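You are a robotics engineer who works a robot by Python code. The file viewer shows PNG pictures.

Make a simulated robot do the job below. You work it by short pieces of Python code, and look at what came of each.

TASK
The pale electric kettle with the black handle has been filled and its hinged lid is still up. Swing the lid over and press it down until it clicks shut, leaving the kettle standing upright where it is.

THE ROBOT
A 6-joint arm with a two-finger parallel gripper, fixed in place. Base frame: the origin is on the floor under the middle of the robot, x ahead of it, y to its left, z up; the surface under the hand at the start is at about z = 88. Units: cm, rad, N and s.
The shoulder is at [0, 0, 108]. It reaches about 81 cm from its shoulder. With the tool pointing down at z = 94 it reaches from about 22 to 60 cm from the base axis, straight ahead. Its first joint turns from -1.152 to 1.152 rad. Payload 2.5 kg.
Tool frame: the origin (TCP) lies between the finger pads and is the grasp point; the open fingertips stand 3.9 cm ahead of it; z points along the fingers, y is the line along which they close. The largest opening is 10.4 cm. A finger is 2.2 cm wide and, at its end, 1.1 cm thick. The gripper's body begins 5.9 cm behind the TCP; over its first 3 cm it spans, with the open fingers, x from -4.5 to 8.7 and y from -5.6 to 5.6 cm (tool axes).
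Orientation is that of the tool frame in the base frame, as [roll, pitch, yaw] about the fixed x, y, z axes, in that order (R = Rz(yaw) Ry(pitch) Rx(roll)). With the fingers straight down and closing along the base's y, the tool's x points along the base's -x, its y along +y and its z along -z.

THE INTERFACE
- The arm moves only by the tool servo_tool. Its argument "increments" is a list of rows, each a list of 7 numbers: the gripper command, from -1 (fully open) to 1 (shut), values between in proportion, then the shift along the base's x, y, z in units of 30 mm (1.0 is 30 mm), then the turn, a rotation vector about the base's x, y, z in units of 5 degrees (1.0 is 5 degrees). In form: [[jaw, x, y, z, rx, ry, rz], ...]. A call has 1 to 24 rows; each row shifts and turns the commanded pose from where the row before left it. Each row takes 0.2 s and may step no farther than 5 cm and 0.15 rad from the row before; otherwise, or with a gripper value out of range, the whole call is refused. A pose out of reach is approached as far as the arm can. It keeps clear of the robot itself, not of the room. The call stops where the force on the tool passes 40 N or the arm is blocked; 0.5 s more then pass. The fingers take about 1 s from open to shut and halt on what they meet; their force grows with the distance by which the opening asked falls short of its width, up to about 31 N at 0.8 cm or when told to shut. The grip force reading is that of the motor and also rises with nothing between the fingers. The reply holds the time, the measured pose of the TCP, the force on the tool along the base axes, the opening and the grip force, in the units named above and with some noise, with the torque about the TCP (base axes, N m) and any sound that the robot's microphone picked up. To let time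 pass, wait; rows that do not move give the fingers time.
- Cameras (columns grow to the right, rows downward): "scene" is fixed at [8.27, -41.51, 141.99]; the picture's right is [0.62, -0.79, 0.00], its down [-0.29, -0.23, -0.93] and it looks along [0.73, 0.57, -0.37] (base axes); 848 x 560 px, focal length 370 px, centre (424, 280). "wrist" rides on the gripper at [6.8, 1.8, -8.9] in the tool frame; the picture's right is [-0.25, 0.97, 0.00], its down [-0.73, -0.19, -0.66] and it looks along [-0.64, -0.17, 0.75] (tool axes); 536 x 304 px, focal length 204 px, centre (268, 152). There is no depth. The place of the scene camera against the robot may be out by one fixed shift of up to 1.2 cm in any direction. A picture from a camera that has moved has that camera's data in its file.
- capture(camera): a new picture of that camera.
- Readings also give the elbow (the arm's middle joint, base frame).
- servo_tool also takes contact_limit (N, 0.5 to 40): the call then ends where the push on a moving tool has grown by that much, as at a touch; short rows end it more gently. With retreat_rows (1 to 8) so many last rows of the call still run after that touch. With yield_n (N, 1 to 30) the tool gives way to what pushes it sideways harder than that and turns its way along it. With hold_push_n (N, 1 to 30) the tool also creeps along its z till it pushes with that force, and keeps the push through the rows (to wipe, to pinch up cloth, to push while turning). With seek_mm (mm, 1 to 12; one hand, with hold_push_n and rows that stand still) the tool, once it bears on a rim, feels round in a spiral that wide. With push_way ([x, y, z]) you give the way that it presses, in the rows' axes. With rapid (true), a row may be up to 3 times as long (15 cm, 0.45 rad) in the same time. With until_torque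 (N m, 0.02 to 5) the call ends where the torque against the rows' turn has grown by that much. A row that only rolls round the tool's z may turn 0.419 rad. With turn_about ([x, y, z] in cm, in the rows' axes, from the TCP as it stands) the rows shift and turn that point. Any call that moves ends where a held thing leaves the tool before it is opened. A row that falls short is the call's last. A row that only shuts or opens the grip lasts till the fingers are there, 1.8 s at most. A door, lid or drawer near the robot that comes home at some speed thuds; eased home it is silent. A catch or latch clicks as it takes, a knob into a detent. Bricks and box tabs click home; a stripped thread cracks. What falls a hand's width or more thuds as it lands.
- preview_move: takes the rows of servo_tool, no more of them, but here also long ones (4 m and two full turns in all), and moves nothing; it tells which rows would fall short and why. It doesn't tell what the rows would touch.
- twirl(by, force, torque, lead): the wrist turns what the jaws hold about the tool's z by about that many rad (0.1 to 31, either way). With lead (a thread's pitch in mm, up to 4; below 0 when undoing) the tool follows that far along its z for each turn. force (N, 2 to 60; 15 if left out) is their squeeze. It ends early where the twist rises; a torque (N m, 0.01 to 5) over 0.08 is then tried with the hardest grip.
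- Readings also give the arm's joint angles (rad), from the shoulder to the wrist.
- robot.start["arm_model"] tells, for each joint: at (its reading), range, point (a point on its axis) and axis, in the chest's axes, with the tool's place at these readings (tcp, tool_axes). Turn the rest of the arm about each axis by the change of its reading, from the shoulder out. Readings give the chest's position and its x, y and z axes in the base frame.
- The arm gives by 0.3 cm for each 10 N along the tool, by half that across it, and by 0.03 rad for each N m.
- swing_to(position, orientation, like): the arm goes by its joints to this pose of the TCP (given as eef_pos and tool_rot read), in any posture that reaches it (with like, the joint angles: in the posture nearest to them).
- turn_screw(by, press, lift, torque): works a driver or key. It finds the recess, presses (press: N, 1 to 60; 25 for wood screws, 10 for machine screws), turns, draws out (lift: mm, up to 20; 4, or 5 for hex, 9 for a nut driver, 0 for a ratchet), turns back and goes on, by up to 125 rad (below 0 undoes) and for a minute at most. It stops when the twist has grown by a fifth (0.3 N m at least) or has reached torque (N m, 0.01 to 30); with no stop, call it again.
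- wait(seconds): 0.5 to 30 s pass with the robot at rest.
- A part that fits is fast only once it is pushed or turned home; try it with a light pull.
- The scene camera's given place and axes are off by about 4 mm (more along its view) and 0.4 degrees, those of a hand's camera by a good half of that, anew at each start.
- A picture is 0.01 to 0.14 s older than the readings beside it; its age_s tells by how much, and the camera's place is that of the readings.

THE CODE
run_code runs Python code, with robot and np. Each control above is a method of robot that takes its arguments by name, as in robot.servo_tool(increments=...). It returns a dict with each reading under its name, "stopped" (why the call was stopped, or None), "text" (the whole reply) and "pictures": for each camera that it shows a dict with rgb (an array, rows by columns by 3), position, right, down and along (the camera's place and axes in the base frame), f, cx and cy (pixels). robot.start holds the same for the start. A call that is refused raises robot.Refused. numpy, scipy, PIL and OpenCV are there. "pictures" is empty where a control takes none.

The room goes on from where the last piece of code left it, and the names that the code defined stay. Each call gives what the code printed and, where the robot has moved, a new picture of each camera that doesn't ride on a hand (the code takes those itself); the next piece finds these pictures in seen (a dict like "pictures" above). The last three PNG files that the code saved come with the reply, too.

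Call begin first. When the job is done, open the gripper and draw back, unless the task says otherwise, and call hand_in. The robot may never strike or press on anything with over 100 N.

Request:
begin()

```text
The code runs in /workdir/runs/start0.
time: 0.0
eef_pos: [22.27, -18.73, 128.25]
tool_rot: [-3.14, 0.002, 3.141]
wrist_force: [0.1, 0.1, 0.1]
ft_torque: [0.0, -0.02, 0.01]
gripper_width: 10.4
gripper_force: 0.1
joint angles: [0.698, 0.014, 0.0, 1.356, -0.782, 2.211, -1.48]
elbow: [2.51, -2.17, 140.93]
chest position: [-0.13, 0.07, 107.99]
chest axes: [[1.0, 0.0, 0.0], [0.0, 1.0, 0.0], [0.0, 0.0, 1.0]]
at 0 s; pictures: scene
```

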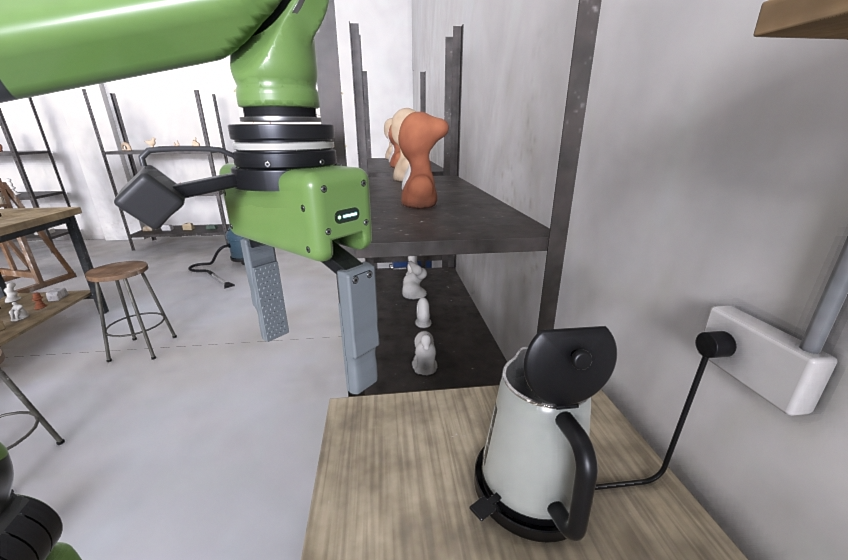

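```python
import numpy as np
from PIL import Image
print(robot.start.keys())
print(robot.start['arm_model'])
r=robot.capture(camera='wrist')
print(r['text'])
p=r['pictures']['wrist']
print({k:v for k,v in p.items() if k!='rgb'})
Image.fromarray(p['rgb']).resize((1072,608),Image.LANCZOS).save('w.png')
s=robot.start['pictures']['scene']
print({k:v for k,v in s.items() if k!='rgb'})
Image.fromarray(s['rgb'][300:560,440:700]).resize((1040,1040),Image.LANCZOS).save('s.png')
```

```text
dict_keys(['stopped', 'text', 'time', 'eef_pos', 'tool_rot', 'wrist_force', 'ft_torque', 'gripper_width', 'gripper_force', 'joint angles', 'elbow', 'chest position', 'chest axes', 'pictures', 'arm_model'])
{'at': [0.69726, 0.01449, 0.0, 1.35595, -0.78243, 2.21116, -1.48021], 'range': [[-1.11701, 1.11701], [-1.46608, 2.05949], [0.0, 0.0], [0.03491, 2.56563], [-2.86234, 2.86234], [-2.86234, 2.86234], [-3.00197, 3.00197]], 'point': [[0.0, 0.0, -11.5], [0.0, 0.0, 0.0], [0.11, -0.09, 9.9], [2.46, -2.06, 32.96], [8.54, -7.15, 37.36], [22.33, -18.7, 41.01], [22.34, -18.7, 34.61]], 'axis': [[0.0, 0.0, -1.0], [0.6421, 0.7666, 0.0], [0.0, 0.0, 0.0], [0.6421, 0.7666, 0.0], [0.7513, -0.6293, 0.1991], [0.8633, 0.078, -0.4987], [0.0017, 0.0001, -1.0]], 'slides': [False, False, False, False, False, False, False], 'tcp': [22.36, -18.7, 20.17], 'tool_axes': [[-1.0, 0.0004, -0.0017], [0.0004, 1.0, 0.0001], [0.0017, 0.0001, -1.0]]}
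taken
{'position': array([ 15.61, -16.86, 137.14]), 'right': array([ 2.524e-01,  9.676e-01, -3.000e-04]), 'down': array([ 0.7294, -0.19  ,  0.6572]), 'along': array([ 0.6358, -0.166 , -0.7538]), 'f': 204.3, 'cx': 268.0, 'cy': 152.0, 'age_s': 0.049}
{'position': array([  8.27, -41.51, 141.99]), 'right': array([ 0.6178, -0.7864,  0.    ]), 'down': array([-0.2916, -0.2291, -0.9287]), 'along': array([ 0.7303,  0.5737, -0.3708]), 'f': 369.7, 'cx': 424.0, 'cy': 280.0, 'age_s': 0.023}
at 0 s; pictures: w.png, s.png
```

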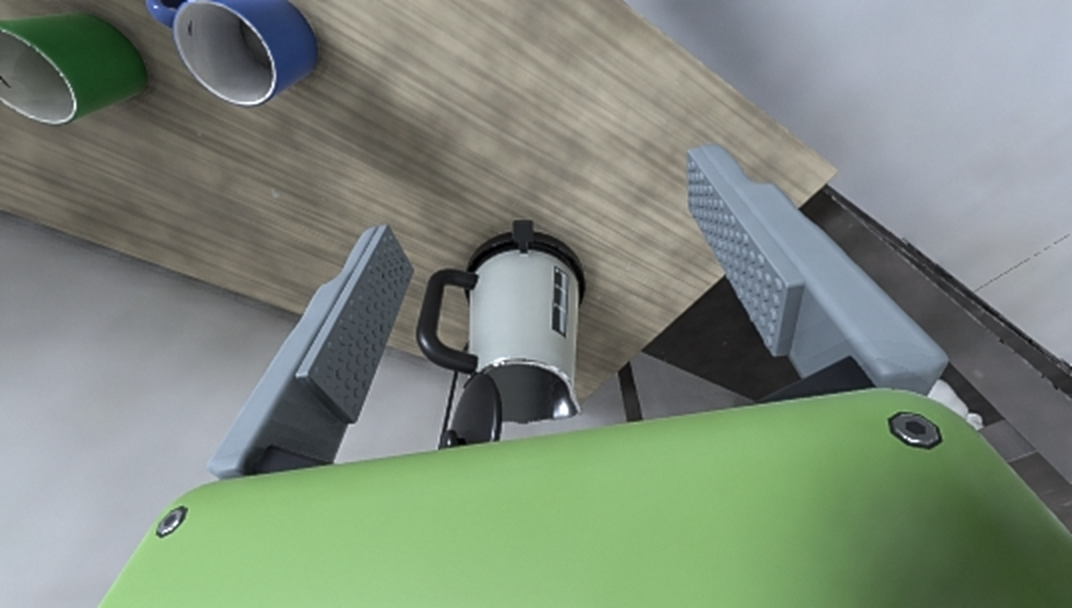

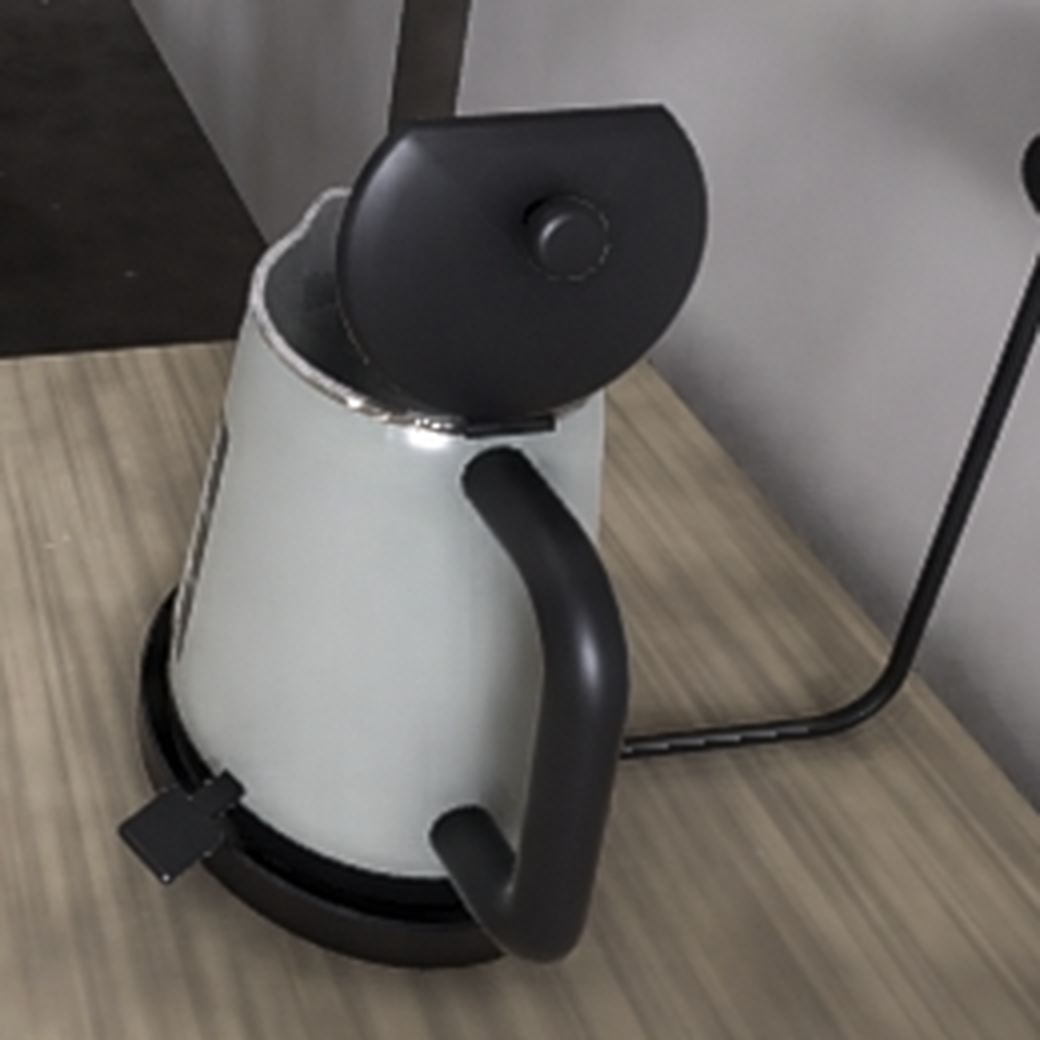

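```python
from scipy.spatial.transform import Rotation as Rot
def ray(c,u,v):
    d=np.array(c['along'])+np.array(c['right'])*(u-c['cx'])/c['f']+np.array(c['down'])*(v-c['cy'])/c['f']
    return np.array(c['position'],float),d/np.linalg.norm(d)
def tri(*obs):
    A=np.zeros((3,3));b=np.zeros(3);rs=[]
    for c,u,v in obs:
        o,d=ray(c,u,v);M=np.eye(3)-np.outer(d,d);A+=M;b+=M@o;rs.append((o,M))
    x=np.linalg.solve(A,b)
    return x.round(2),[round(float(np.linalg.norm(M@(x-o))),2) for o,M in rs]
def onz(c,u,v,z):
    o,d=ray(c,u,v);return (o+d*(z-o[2])/d[2]).round(2)
def proj(c,P):
    d=np.array(P,float)-c['position'];z=d@c['along']
    return np.array([c['cx']+c['f']*(d@c['right'])/z,c['cy']+c['f']*(d@c['down'])/z])
S0=s;W0=p
print('knob',tri((S0,582.5,359.5),(W0,224,219)))
print('hinge',tri((S0,567.5,407),(W0,237,186)))
print('spout',tri((S0,524,347),(W0,289,206)))
print('switch',tri((S0,482,508),(W0,261.5,114)))
print('table corner',tri((S0,330,399),(W0,418,86)))
for uv in [(330,399),(303,559),(602,388),(745,559)]: print(onz(S0,*uv,88))
Image.fromarray(W0['rgb'][90:240,190:320]).resize((910,1050),Image.LANCZOS).save('w.png')
```

```text
knob (array([ 47.3 , -33.55, 117.24]), [0.74, 0.74])
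hinge (array([ 48.58, -32.48, 108.83]), [0.94, 0.94])
spout (array([ 57.69, -22.6 , 109.52]), [0.78, 0.78])
switch (array([ 41.42, -25.28,  92.52]), [0.67, 0.67])
table corner (array([44.78, 12.67, 90.05]), [0.57, 0.57])
[46.91 14.91 88.  ]
[23.79 -8.35 88.  ]
[ 87.52 -30.74  88.  ]
[ 61.   -55.72  88.  ]
at 0 s; pictures: w.png
```

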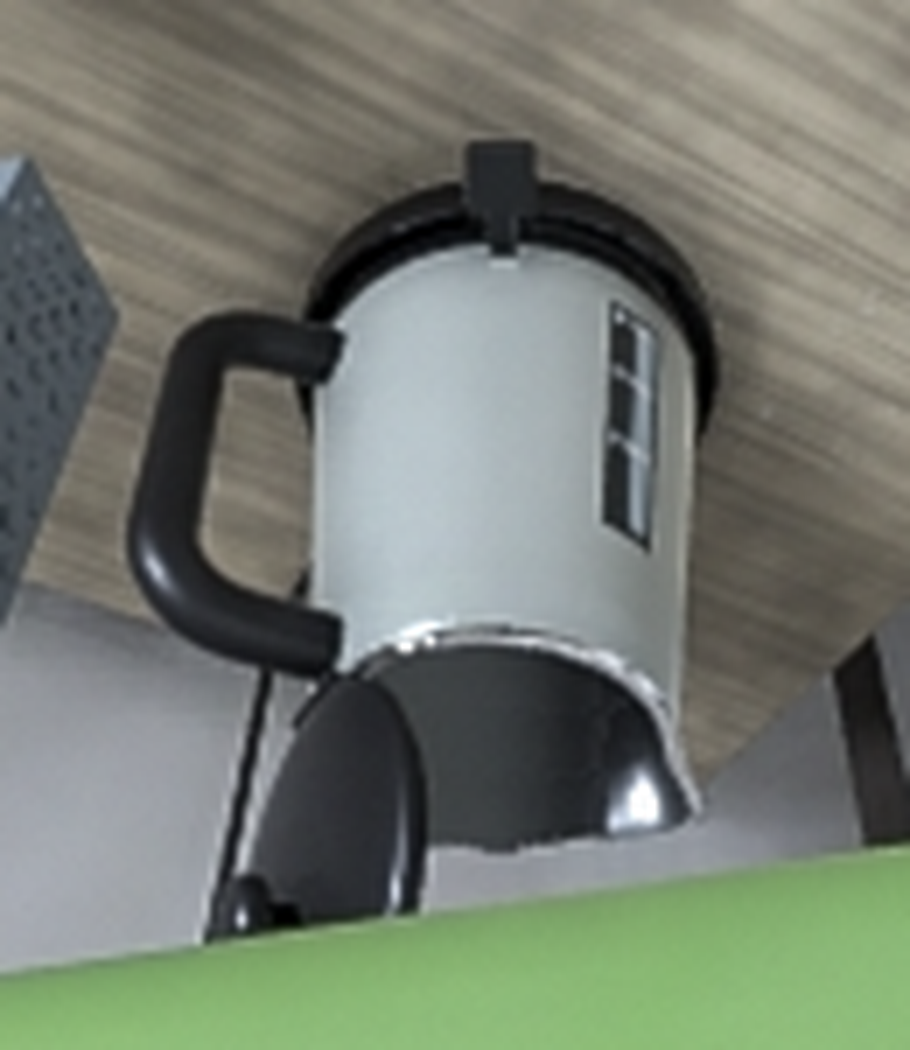

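```python
last=robot.start
def Rof(r): return Rot.from_euler('xyz',r['tool_rot']).as_matrix()
def ori(az,t,roll=0):
    az,t=np.radians([az,t])
    z=np.array([np.sin(t)*np.cos(az),np.sin(t)*np.sin(az),-np.cos(t)]);y=np.array([-np.sin(az),np.cos(az),0]);x=np.cross(y,z)
    return np.column_stack([x,y,z])@Rot.from_euler('z',roll,degrees=True).as_matrix()
jaw=-1
def rows_to(P,R=None,step=2.5,astep=0.1,frm=None):
    p0,R0=frm if frm is not None else (np.array(last['eef_pos']),Rof(last))
    if R is None: R=R0
    d=np.array(P,float)-p0; w=Rot.from_matrix(R@R0.T).as_rotvec()
    n=int(max(1,np.ceil(np.linalg.norm(d)/step),np.ceil(np.linalg.norm(w)/astep)))
    return [[jaw,*(d/n/3),*(np.degrees(w)/n/5)] for _ in range(n)]
def brief(r):
    print('t',r['time'],'pos',r['eef_pos'],'rot',r['tool_rot'],'F',r['wrist_force'],'T',r['ft_torque'],'w',r['gripper_width'],'stop',r['stopped'])
def run(rows,full=False,**kw):
    global last
    for i in range(0,len(rows),24):
        last=robot.servo_tool(increments=[[float(x) for x in r] for r in rows[i:i+24]],**kw)
        if full: print(last['text'])
        else: brief(last)
        if last['stopped']: break
    return last
def go(P,R=None,step=2.5,astep=0.1,**kw): return run(rows_to(P,R,step,astep),**kw)
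def prev(P,R=None):
    print(robot.preview_move(increments=[[float(x) for x in r] for r in rows_to(P,R,5,0.15)])['text'])
def cap(name='w.png',k=2):
    c=robot.capture(camera='wrist')['pictures']['wrist']
    Image.fromarray(c['rgb']).resize((536*k,304*k),Image.LANCZOS).save(name);return c
def crop(c,box,k,name):
    im=Image.fromarray(c['rgb']).crop(box);im.resize((im.width*k,im.height*k),Image.LANCZOS).save(name)
prev([36,-22,128],ori(-15,20))
go([36,-22,128],ori(-15,20),full=True)
W1=cap()
```

```text
every row is in reach
time: 1.8
eef_pos: [36.06, -22.01, 127.89]
tool_rot: [3.14, 0.346, 2.88]
wrist_force: [0.3, 0.0, -0.2]
ft_torque: [0.01, 0.02, 0.02]
gripper_width: 10.4
gripper_force: 0.1
joint angles: [0.604, 0.211, 0.0, 1.169, -0.412, 1.726, -0.869]
elbow: [7.76, -5.51, 140.03]
joints allow a turn about the tool's z of: [3.84, -2.094]
chest position: [-0.13, 0.07, 107.99]
chest axes: [[1.0, 0.0, 0.0], [0.0, 1.0, 0.0], [0.0, 0.0, 1.0]]
at 2 s; pictures: scene, w.png
```

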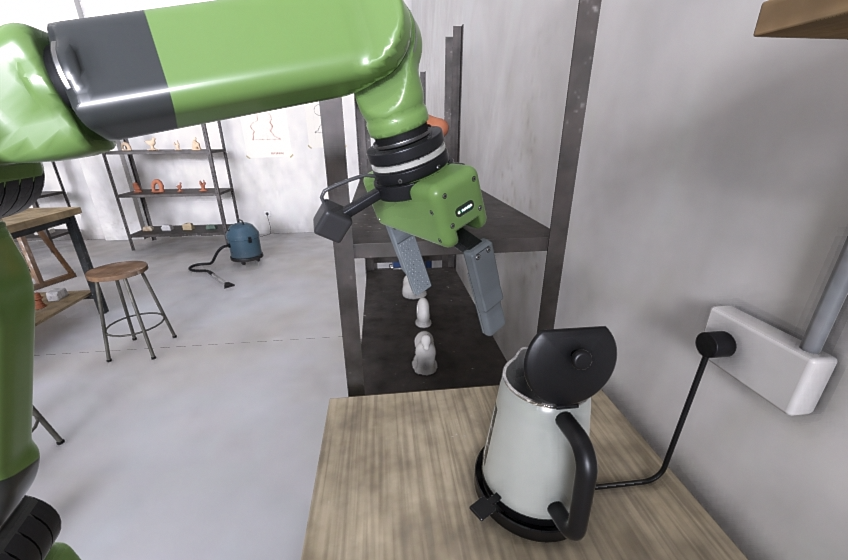

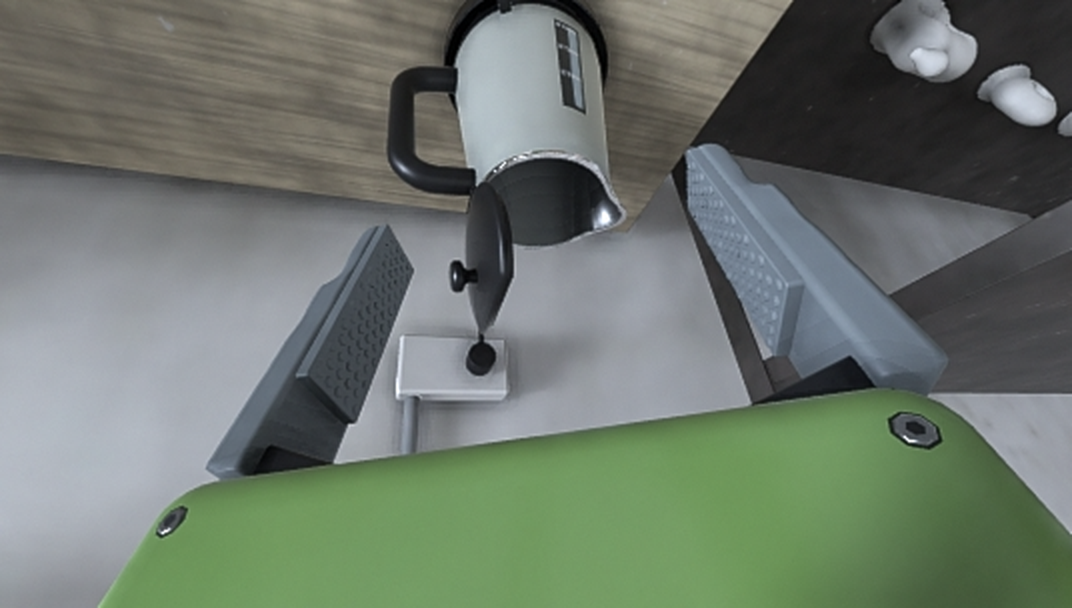

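```python
crop(W1,(180,40,330,190),6,'w1.png')
prev([44,-14,128],ori(-45,18))
go([44,-14,128],ori(-45,18))
W2=cap('w2.png')
prev([36,-35,131],ori(10,15))
go([36,-35,131],ori(10,15))
W3=cap('w3.png')
```

```text
every row is in reach
t 3.6 pos [44.01, -13.86, 128.02] rot [3.138, 0.323, 2.349] F [0.1, -0.4, -0.1] T [0.01, 0.01, 0.03] w 10.4 stop None
would fall short: row 6, 7 (row 6: the arm is stretched; short by 3.4 cm and 0.14 rad; no clear posture reaches the last pose from here; it does with the tool turned by [-0.279, -0.436, -0.087] rad about the base axes)
t 5.4 pos [38.52, -28.8, 130.1] rot [-3.13, 0.288, 3.041] F [0.4, 0.3, 0.8] T [0.0, 0.02, -0.01] w 10.4 stop None
at 5 s; pictures: scene, w1.png, w2.png, w3.png
```

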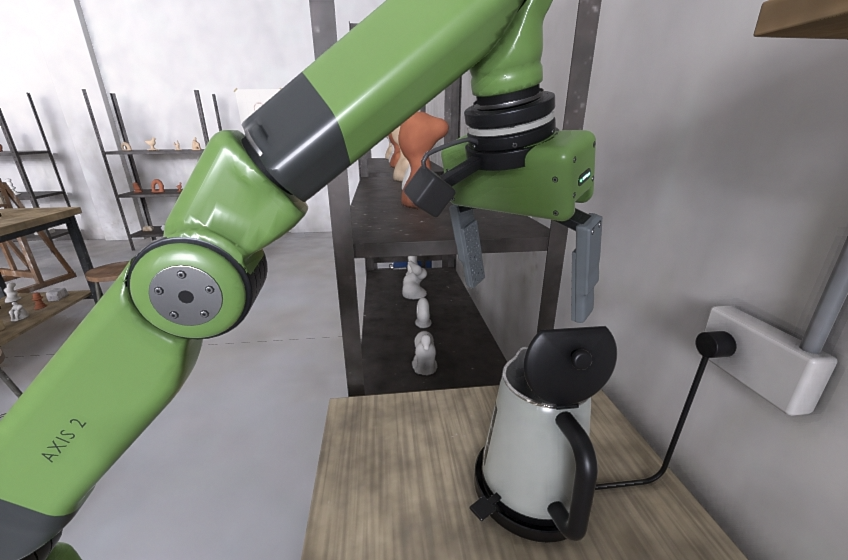

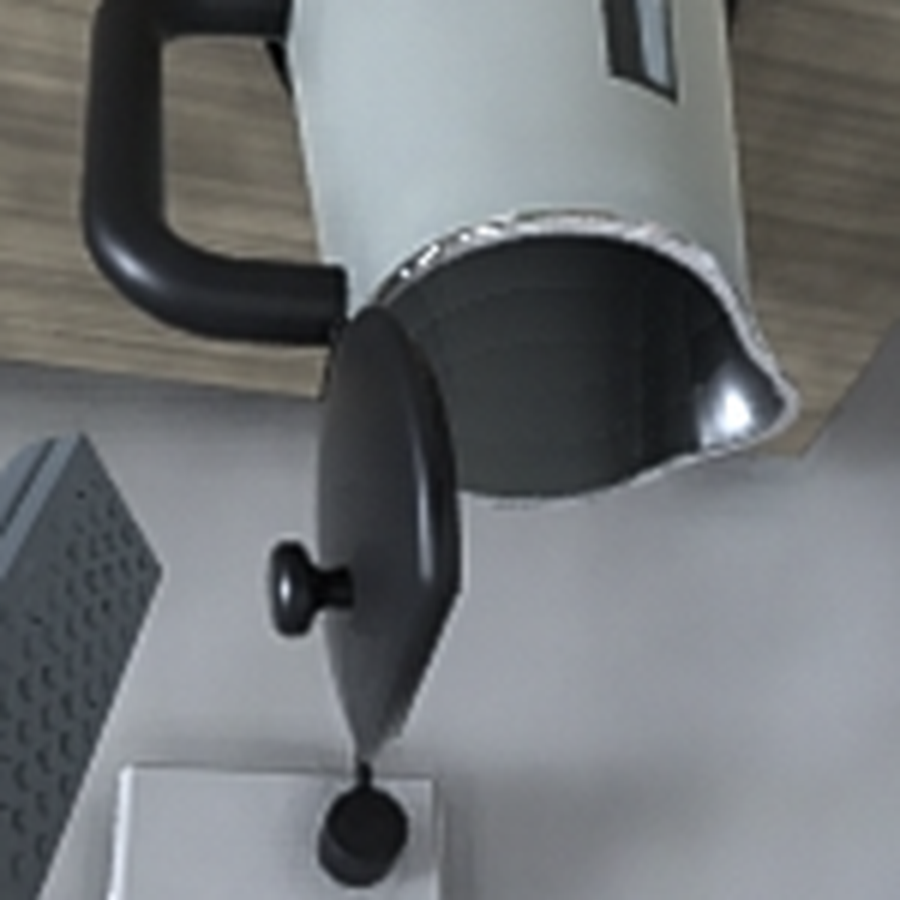

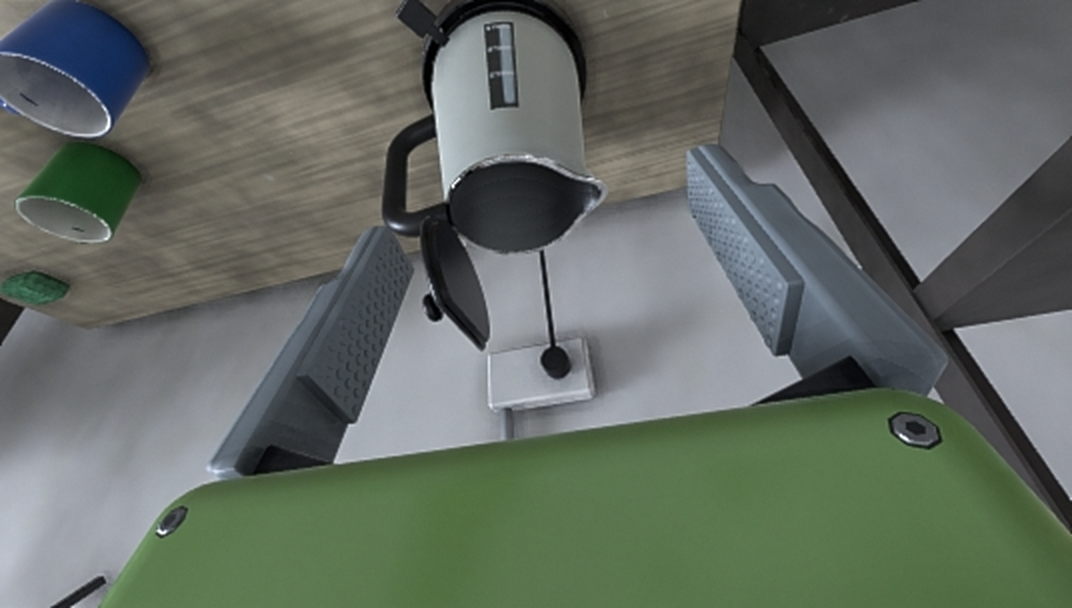

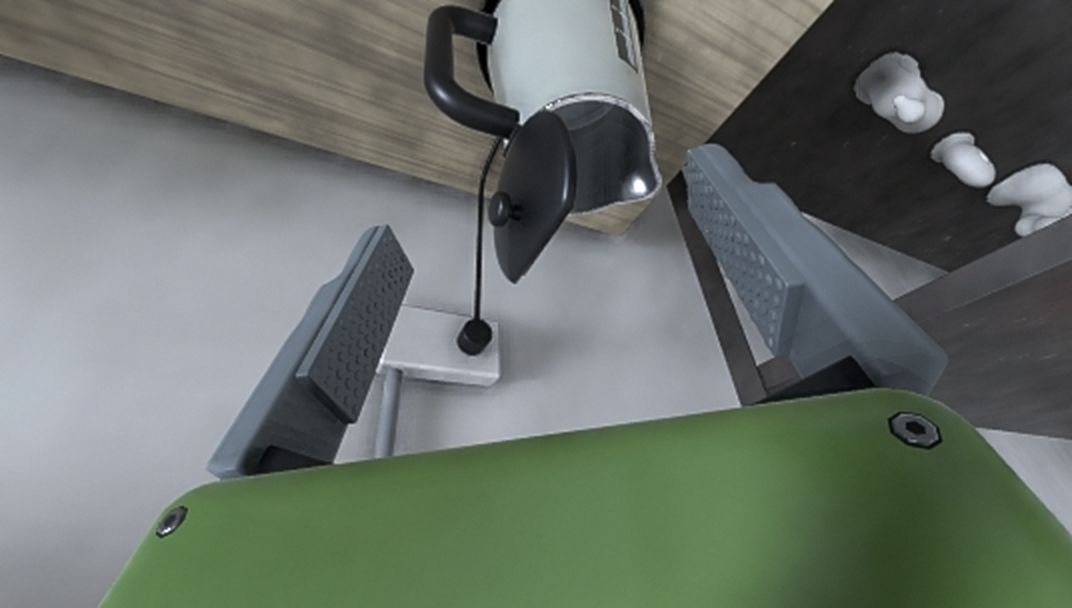

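```python
print('spout',tri((W1,313,106),(W2,303.5,95.5),(W3,331,91),(W0,290,205.5)))
print('spout+S',tri((W1,313,106),(W2,303.5,95.5),(W3,331,91),(S0,524,347)))
print('knob top',tri((W1,226,138),(W2,213,154),(W3,248,104.5)))
print('knob top+S',tri((W1,226,138),(W2,213,154),(W3,248,104.5),(S0,583,360)))
print('far corner',tri((W1,241,167),(W2,242,174.5),(W3,257.5,141)))
print('far corner+S',tri((W1,241,167),(W2,242,174.5),(W3,257.5,141),(S0,606,326.5)))
print('near corner',tri((W1,256,138),(W3,285,104),(S0,539,331)))
print('plug',tri((W1,240.5,179),(W2,278,181),(W3,237.5,168.5)),tri((W1,240.5,179),(W2,278,181),(W3,237.5,168.5),(S0,708,345)))
crop(W2,(180,40,330,190),6,'w2.png');crop(W3,(200,10,350,160),6,'w3.png')
```

```text
spout (array([ 57.23, -22.35, 109.09]), [0.08, 0.59, 0.29, 0.26])
spout+S (array([ 57.2 , -22.42, 109.68]), [0.49, 0.2, 0.67, 0.98])
knob top (array([ 46.54, -33.59, 117.37]), [0.05, 0.17, 0.12])
knob top+S (array([ 46.61, -33.58, 117.65]), [0.21, 0.42, 0.12, 0.75])
far corner (array([ 51.81, -34.61, 119.54]), [0.2, 0.12, 0.1])
far corner+S (array([ 51.76, -34.5 , 119.9 ]), [0.21, 0.38, 0.3, 0.76])
near corner (array([ 46.16, -28.62, 120.04]), [0.37, 0.27, 0.46])
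plug (array([ 66.99, -45.55, 113.93]), [0.06, 0.07, 0.04]) (array([ 66.59, -45.14, 114.39]), [0.17, 0.27, 0.24, 0.55])
at 5 s; pictures: w2.png, w3.png
```

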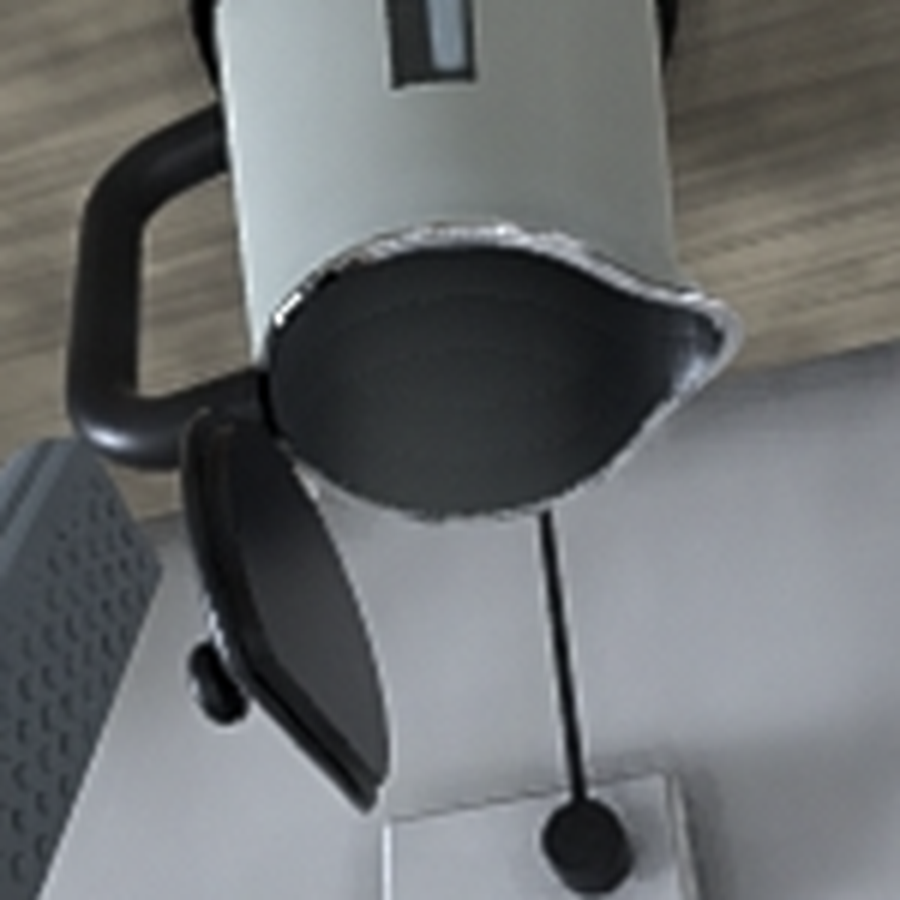

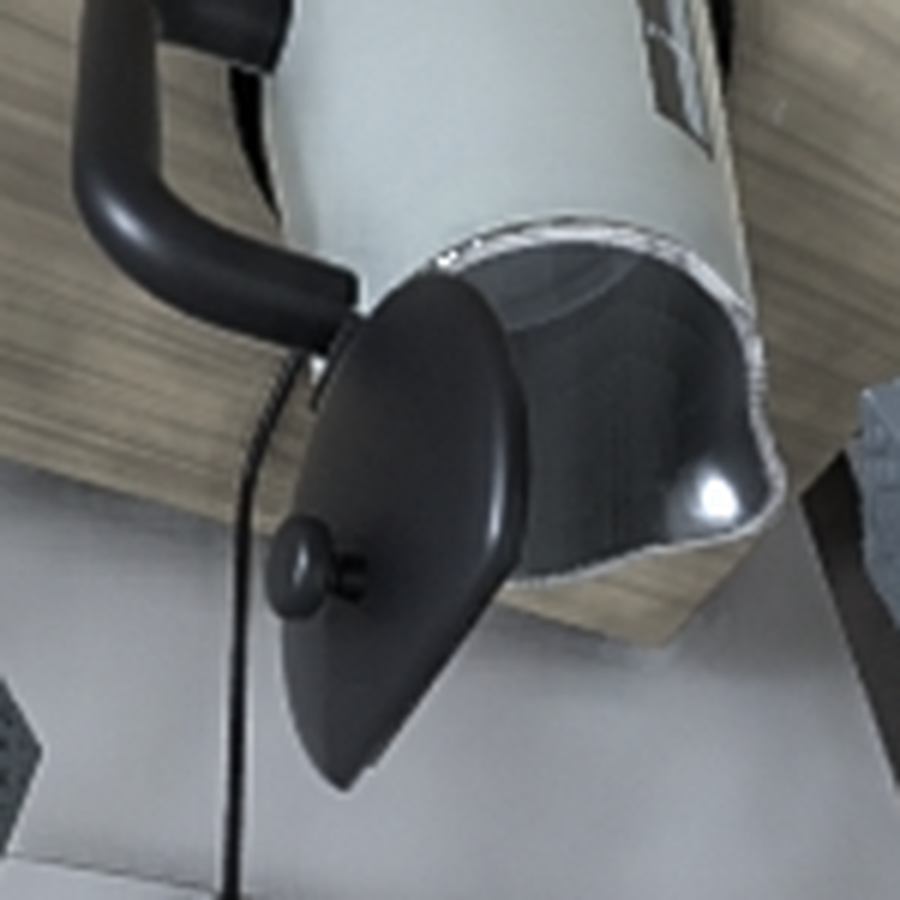

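```python
from scipy.optimize import least_squares
obs=[(W2,180+u/6,40+v/6) for u,v in [(280,320),(330,268),(400,240),(480,233),(560,250),(600,475),(520,508),(440,517),(370,500),(310,470),(265,370)]]
obs+=[(W1,180+u/6,40+v/6) for u,v in [(390,290),(440,250),(500,225),(570,220),(650,235),(710,275),(620,485),(540,502),(470,495)]]
obs+=[(W3,200+u/6,10+v/6) for u,v in [(445,260),(500,237),(570,228),(650,243),(710,280),(600,573),(520,583)]]
def res(x):
    out=[]
    for c,u,v in obs:
        o,d=ray(c,u,v);P=o+d*(x[2]-o[2])/d[2];out.append(np.hypot(P[0]-x[0],P[1]-x[1])-x[3])
    return out
f=least_squares(res,[52,-28,109,6]);print(f.x,np.round(f.fun,2))
C=f.x[:3].copy();Rr=f.x[3]
for c,u,v in [(W1,313,106),(W2,303.5,94.5),(W3,330,94)]:
    P=onz(c,u,v,C[2]);print(P,np.degrees(np.arctan2(*(P-C)[1::-1])))
print('near',tri((W1,180+460/6,40+592/6),(W2,180+252/6,40+700/6),(W3,200+512/6,10+580/6)))
print('far',tri((W1,180+365/6,40+765/6),(W2,180+368/6,40+810/6),(W3,200+345/6,10+792/6)))
print('knob',tri((W1,180+288/6,40+588/6),(W2,180+218/6,40+682/6),(W3,200+300/6,10+568/6)))
print('hinge near end',tri((W1,180+340/6,40+325/6),(W2,180+262/6,40+375/6),(W3,200+352/6,10+320/6)))
```

```text
[ 52.20206888 -28.32997115 109.07229287   5.70405234] [ 0.1   0.14  0.04 -0.04 -0.11 -0.09 -0.2  -0.09 -0.19 -0.01  0.04 -0.09
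 -0.03  0.04 -0.05 -0.06 -0.09  0.1   0.14  0.06  0.13  0.1   0.03 -0.05
 -0.08  0.21  0.06]
[ 57.22 -22.27 109.07] 50.37370086004039
[ 57.77 -22.7  109.07] 45.31743406506247
[ 57.5  -22.51 109.07] 47.68834325897497
near (array([ 46.28, -28.71, 120.04]), [0.42, 0.29, 0.17])
far (array([ 51.71, -34.58, 119.71]), [0.18, 0.15, 0.07])
knob (array([ 46.98, -33.52, 117.15]), [0.06, 0.07, 0.03])
hinge near end (array([ 47.65, -32.21, 107.81]), [0.58, 0.75, 0.2])
at 5 s; pictures: none, as the robot has not moved
```

```python
# scene camera shift from wrist-triangulated points
pts=[([46.54,-33.59,117.37],583,360),([51.71,-34.58,119.71],606,326.5),([46.28,-28.71,120.04],539,331),([66.99,-45.55,113.93],708,345),([57.5,-22.5,109.1],524,347)]
def rs(x):
    c=dict(S0);c['position']=S0['position']+x
    return np.concatenate([proj(c,P)-[a,b] for P,a,b in pts]+[x*0.7])
g=least_squares(rs,[0,0,0]);print(g.x,g.fun.round(1));Sc=dict(S0);Sc['position']=S0['position']+g.x
A=np.radians(45.5);U=np.array([np.cos(A),np.sin(A),0]);V=np.array([np.sin(A),-np.cos(A),0]);Z=np.array([0,0,1.])
for s_ in (-5.9,-6.2,-6.5):
    o,d=ray(Sc,567.5,407);t=(s_-(o-C)@U)/(d@U);P=o+t*d;print(s_,P.round(2),'w',round((P-C)@V,2))
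H=C-6.1*U;H[2]=108.9
RT=ori(-44.5,33);corner=np.array([1.1,1.1,3.9])
def lidpt(th,a=8.5,n=1.0,w=-3.5):
    th=np.radians(th);return H+a*(np.cos(th)*U+np.sin(th)*Z)+n*(-np.sin(th)*U+np.cos(th)*Z)+w*V
def tcp(th,**k): return lidpt(th,**k)-RT@corner
pre=tcp(98);print(pre)
rows=rows_to(pre+[0,0,7],RT,10,0.4);p0=pre+[0,0,7]
for P in [pre]+[tcp(t) for t in range(90,-11,-10)]:
    rows+=rows_to(P,RT,10,0.4,frm=(p0,RT));p0=P
print(robot.preview_move(increments=[[float(x) for x in r] for r in rows])['text'])
```

```text
[-1.506321   -0.24327093 -0.12626736] [-2.2  0.1 -0.8  1.2  2.8 -3.1  0.9  0.6 -0.6  1.9 -1.1 -0.2 -0.1]
-5.9 [ 48.24 -32.71 108.98] w 0.24
-6.2 [ 47.89 -32.78 109.25] w 0.04
-6.5 [ 47.54 -32.86 109.53] w -0.15
[ 42.27889259 -31.7200752  121.04802364]
every row is in reach
at 5 s; pictures: scene
```

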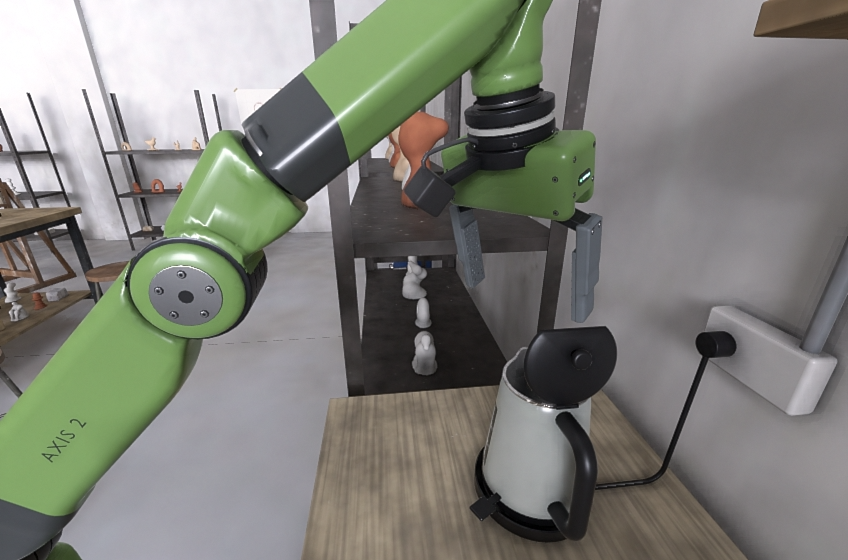

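```python
H[2]=109.1
jaw=1
run([[1,0,0,0,0,0,0]])
pre=tcp(100)
go(pre+[0,0,7],RT)
go(pre,RT,step=1.5,contact_limit=4)
W4=cap()
print(last['text'])
```

```text
t 6.6 pos [38.52, -28.79, 130.09] rot [-3.131, 0.289, 3.041] F [-0.1, -0.3, 0.1] T [-0.01, -0.03, -0.04] w 0.0 stop None
t 8.7 pos [41.95, -31.97, 128.16] rot [-3.141, 0.572, 2.367] F [-0.2, -0.2, -0.6] T [0.02, -0.01, 0.0] w 0.0 stop None
t 12.0 pos [41.98, -31.9, 121.27] rot [-3.139, 0.576, 2.37] F [0.3, -0.2, -0.7] T [-0.03, 0.01, 0.0] w 0.0 stop None
time: 12.0
eef_pos: [41.98, -31.9, 121.27]
tool_rot: [-3.139, 0.576, 2.37]
wrist_force: [0.3, -0.2, -0.7]
ft_torque: [-0.03, 0.01, 0.0]
gripper_width: 0.0
gripper_force: 29.9
joint angles: [0.614, 0.368, 0.0, 1.269, -0.407, 1.1, -0.101]
elbow: [11.88, -8.07, 137.79]
joints allow a turn about the tool's z of: [2.967, -2.793]
chest position: [-0.13, 0.07, 107.99]
chest axes: [[1.0, 0.0, 0.0], [0.0, 1.0, 0.0], [0.0, 0.0, 1.0]]
at 12 s; pictures: scene, w.png
```

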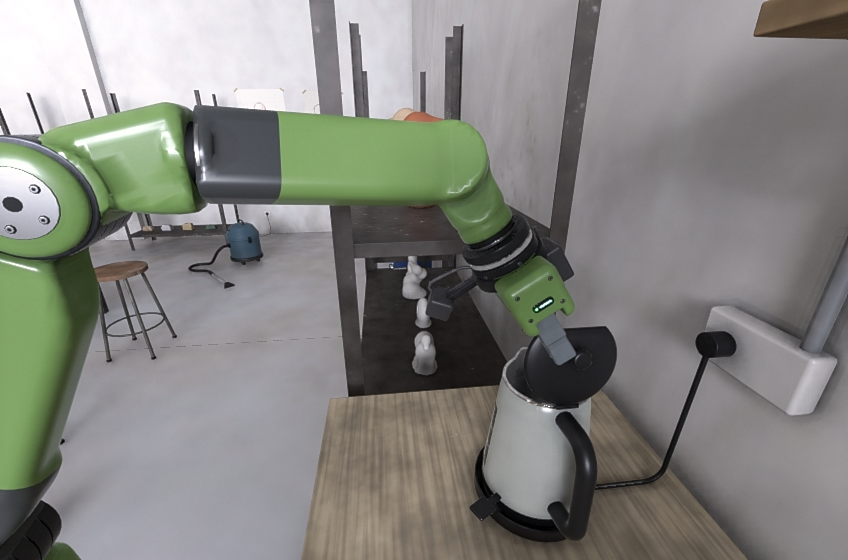

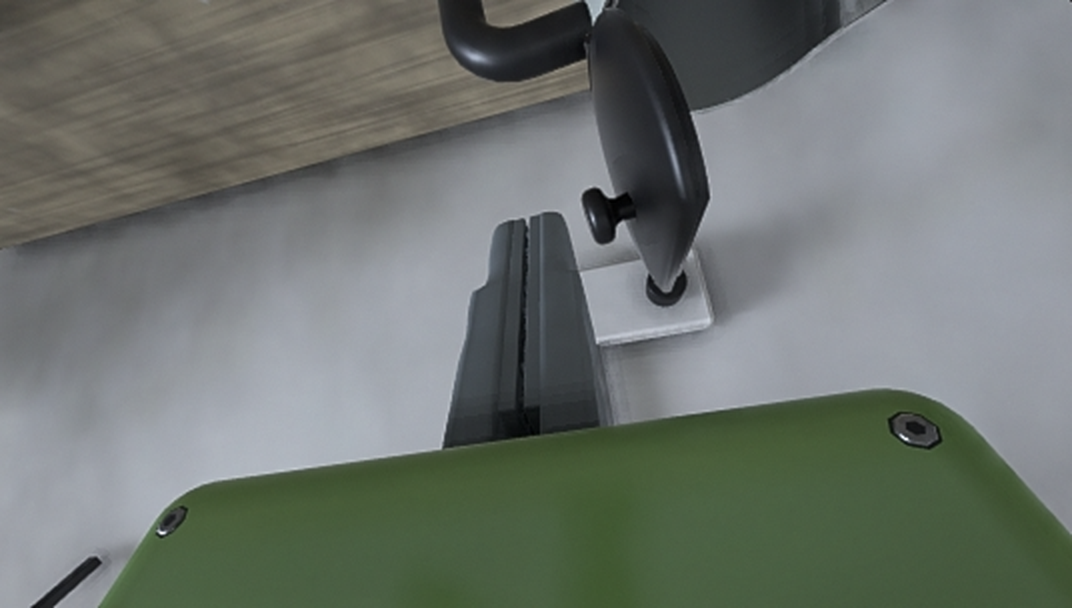

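```python
print('knob',tri((W1,180+288/6,40+588/6),(W2,180+218/6,40+682/6),(W3,200+300/6,10+568/6),(W4,300,107.5)))
def arc(ths,lim=5,**k):
    p0=np.array(last['eef_pos']);R0=Rof(last);rows=[]
    for t in ths:
        P=tcp(t,**k);rows+=rows_to(P,RT,1.0,frm=(p0,R0));p0=P;R0=RT
    return run(rows,contact_limit=lim,full=True)
arc([95,90,85,80,75,70,65,60])
W5=cap()
crop(robot.capture(camera='scene')['pictures']['scene'],(440,280,680,560),3,'s.png')
```

```text
knob (array([ 46.96, -33.56, 117.15]), [0.06, 0.08, 0.06, 0.11])
time: 14.8
eef_pos: [46.37, -27.72, 120.7]
tool_rot: [3.135, 0.578, 2.355]
wrist_force: [-0.1, -0.4, 0.7]
ft_torque: [-0.02, 0.02, -0.02]
gripper_width: 0.0
gripper_force: 30.2
joint angles: [0.478, 0.419, 0.0, 1.208, -0.501, 1.133, 0.063]
elbow: [14.27, -7.26, 137.07]
joints allow a turn about the tool's z of: [2.967, -2.967]
chest position: [-0.13, 0.07, 107.99]
chest axes: [[1.0, 0.0, 0.0], [0.0, 1.0, 0.0], [0.0, 0.0, 1.0]]
heard: click
at 15 s; pictures: scene, w.png, s.png
```

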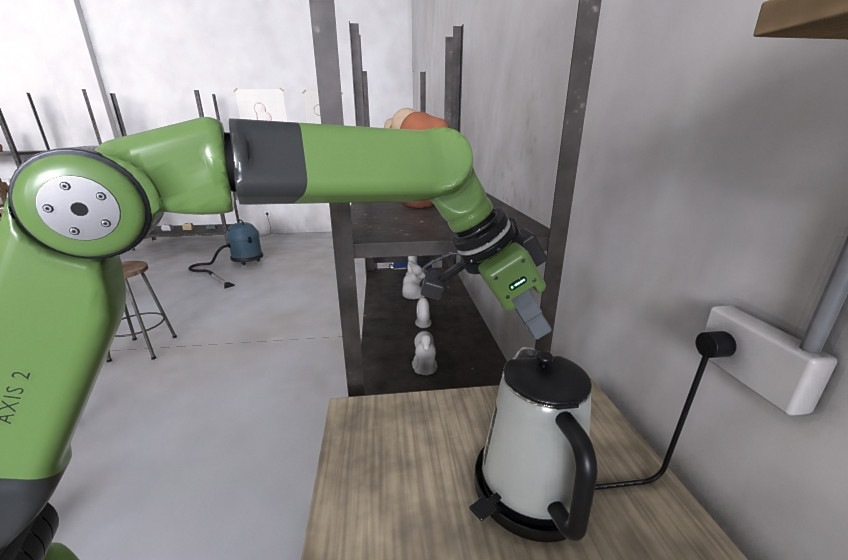

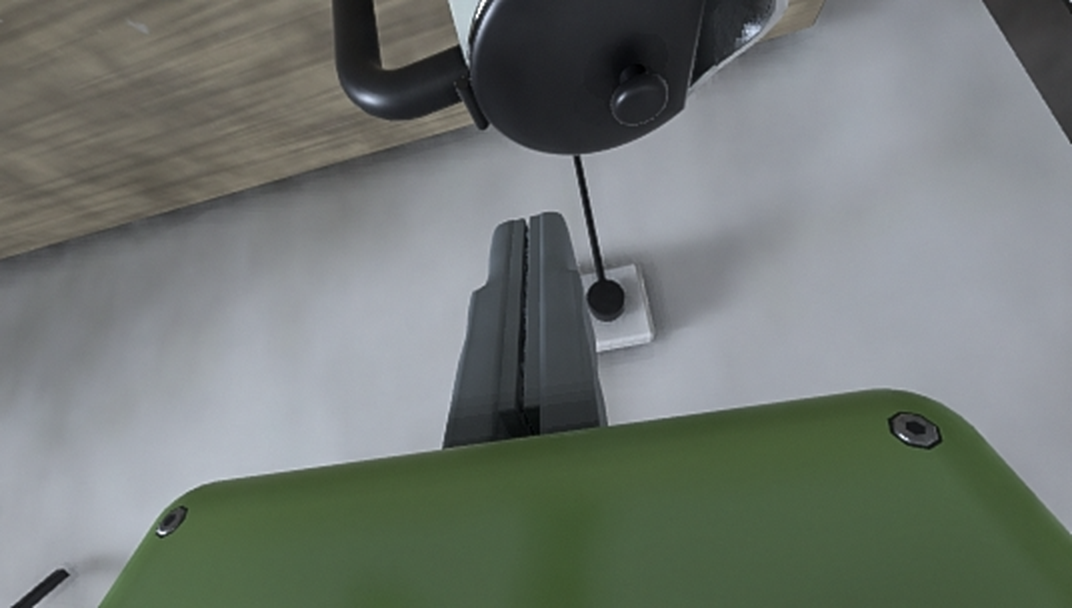

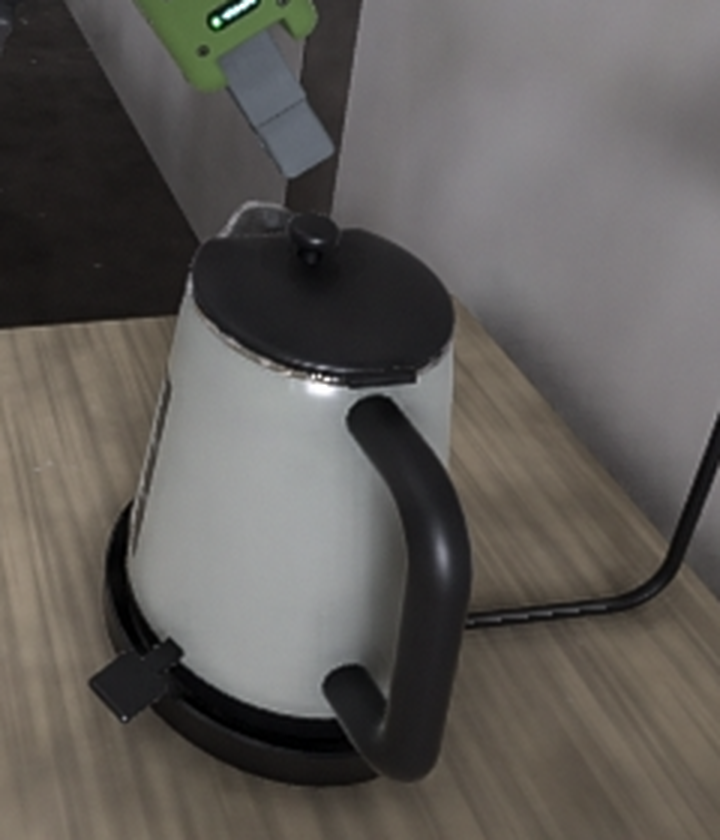

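```python
S5=seen['scene']
go([42,-20,120],ori(-35,14))
W6=cap()
print(W6['position'],proj(W6,C))
u,v=proj(W6,C).astype(int)
crop(W6,(u-70,max(0,v-55),u+70,max(0,v-55)+110),7,'w6.png')
```

```text
t 16.1 pos [41.9, -20.09, 120.19] rot [3.14, 0.242, 2.536] F [0.4, 0.3, 0.5] T [-0.01, 0.04, -0.04] w 0.0 stop None
[ 35.67 -13.58 127.  ] [280.20940114 137.8228196 ]
at 16 s; pictures: scene, w.png, w6.png
```

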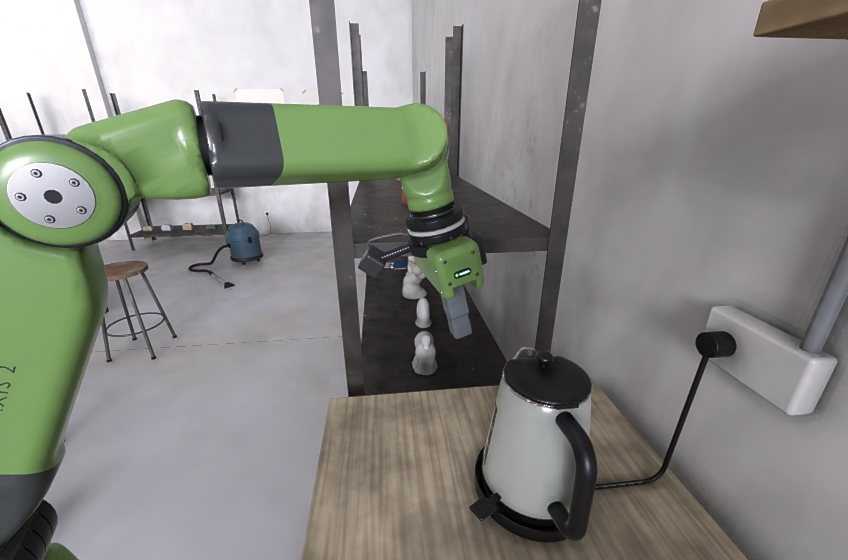

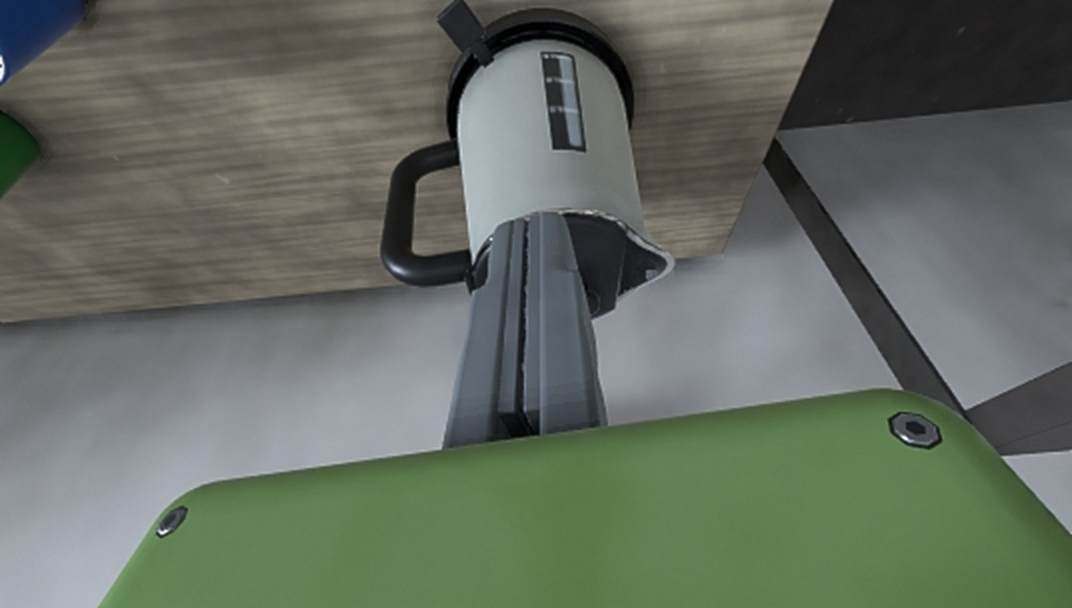

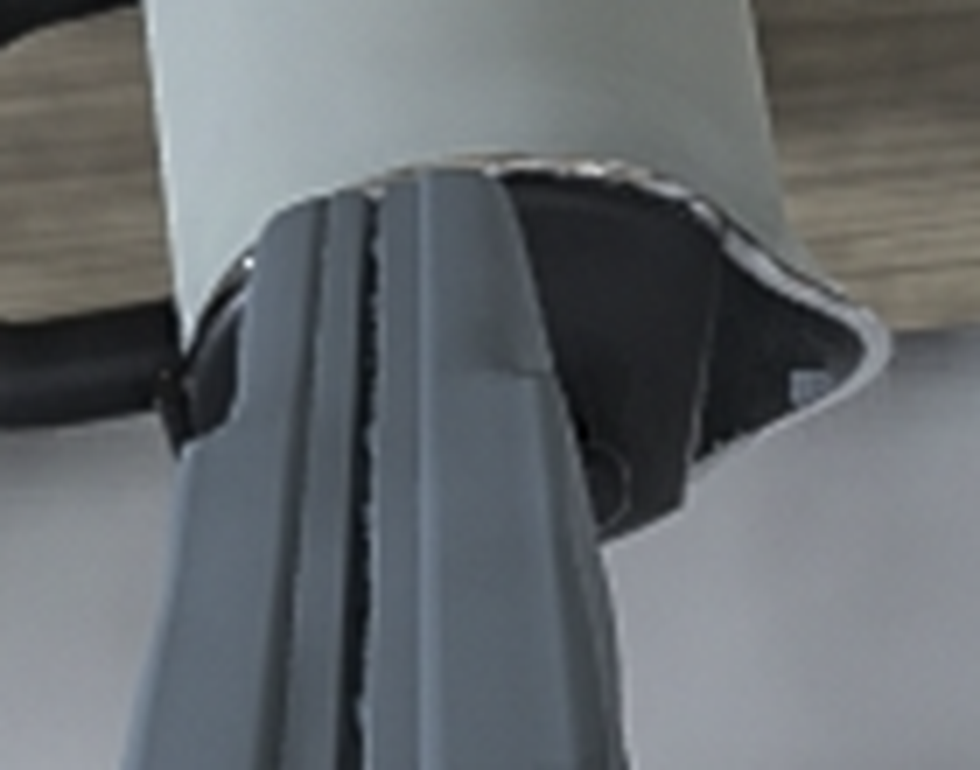

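```python
Pp=tcp(0,a=8.9,w=-3.4)
go(Pp+[0,0,5.5],RT)
go(Pp+[0,0,1.5],RT,step=1.0,contact_limit=3)
run([[1,0,0,-0.2/3,0,0,0]]*13,contact_limit=2.5,full=True)
print('tip z',(np.array(last['eef_pos'])+Rof(last)@corner))
W7=cap()
crop(robot.capture(camera='scene')['pictures']['scene'],(470,300,630,440),6,'s.png')
```

```text
t 17.5 pos [50.16, -23.88, 119.42] rot [-3.141, 0.574, 2.362] F [-0.1, 0.1, 0.2] T [-0.02, 0.02, 0.0] w 0.0 stop None
t 19.5 pos [50.14, -23.79, 115.41] rot [-3.137, 0.584, 2.367] F [0.7, 1.2, 0.0] T [-0.01, -0.04, -0.01] w 0.0 stop None
time: 22.5
eef_pos: [50.11, -23.82, 112.76]
tool_rot: [-3.139, 0.584, 2.367]
wrist_force: [-0.3, 0.1, -0.2]
ft_torque: [0.02, -0.01, 0.01]
gripper_width: 0.0
gripper_force: 30.6
joint angles: [0.361, 0.501, 0.0, 1.375, -0.564, 0.874, 0.37]
elbow: [17.07, -6.38, 135.39]
joints allow a turn about the tool's z of: [2.618, -3.316]
chest position: [-0.13, 0.07, 107.99]
chest axes: [[1.0, 0.0, 0.0], [0.0, 1.0, 0.0], [0.0, 0.0, 1.0]]
tip z [ 51.75438294 -23.90428301 108.89750066]
at 23 s; pictures: scene, w.png, s.png
```

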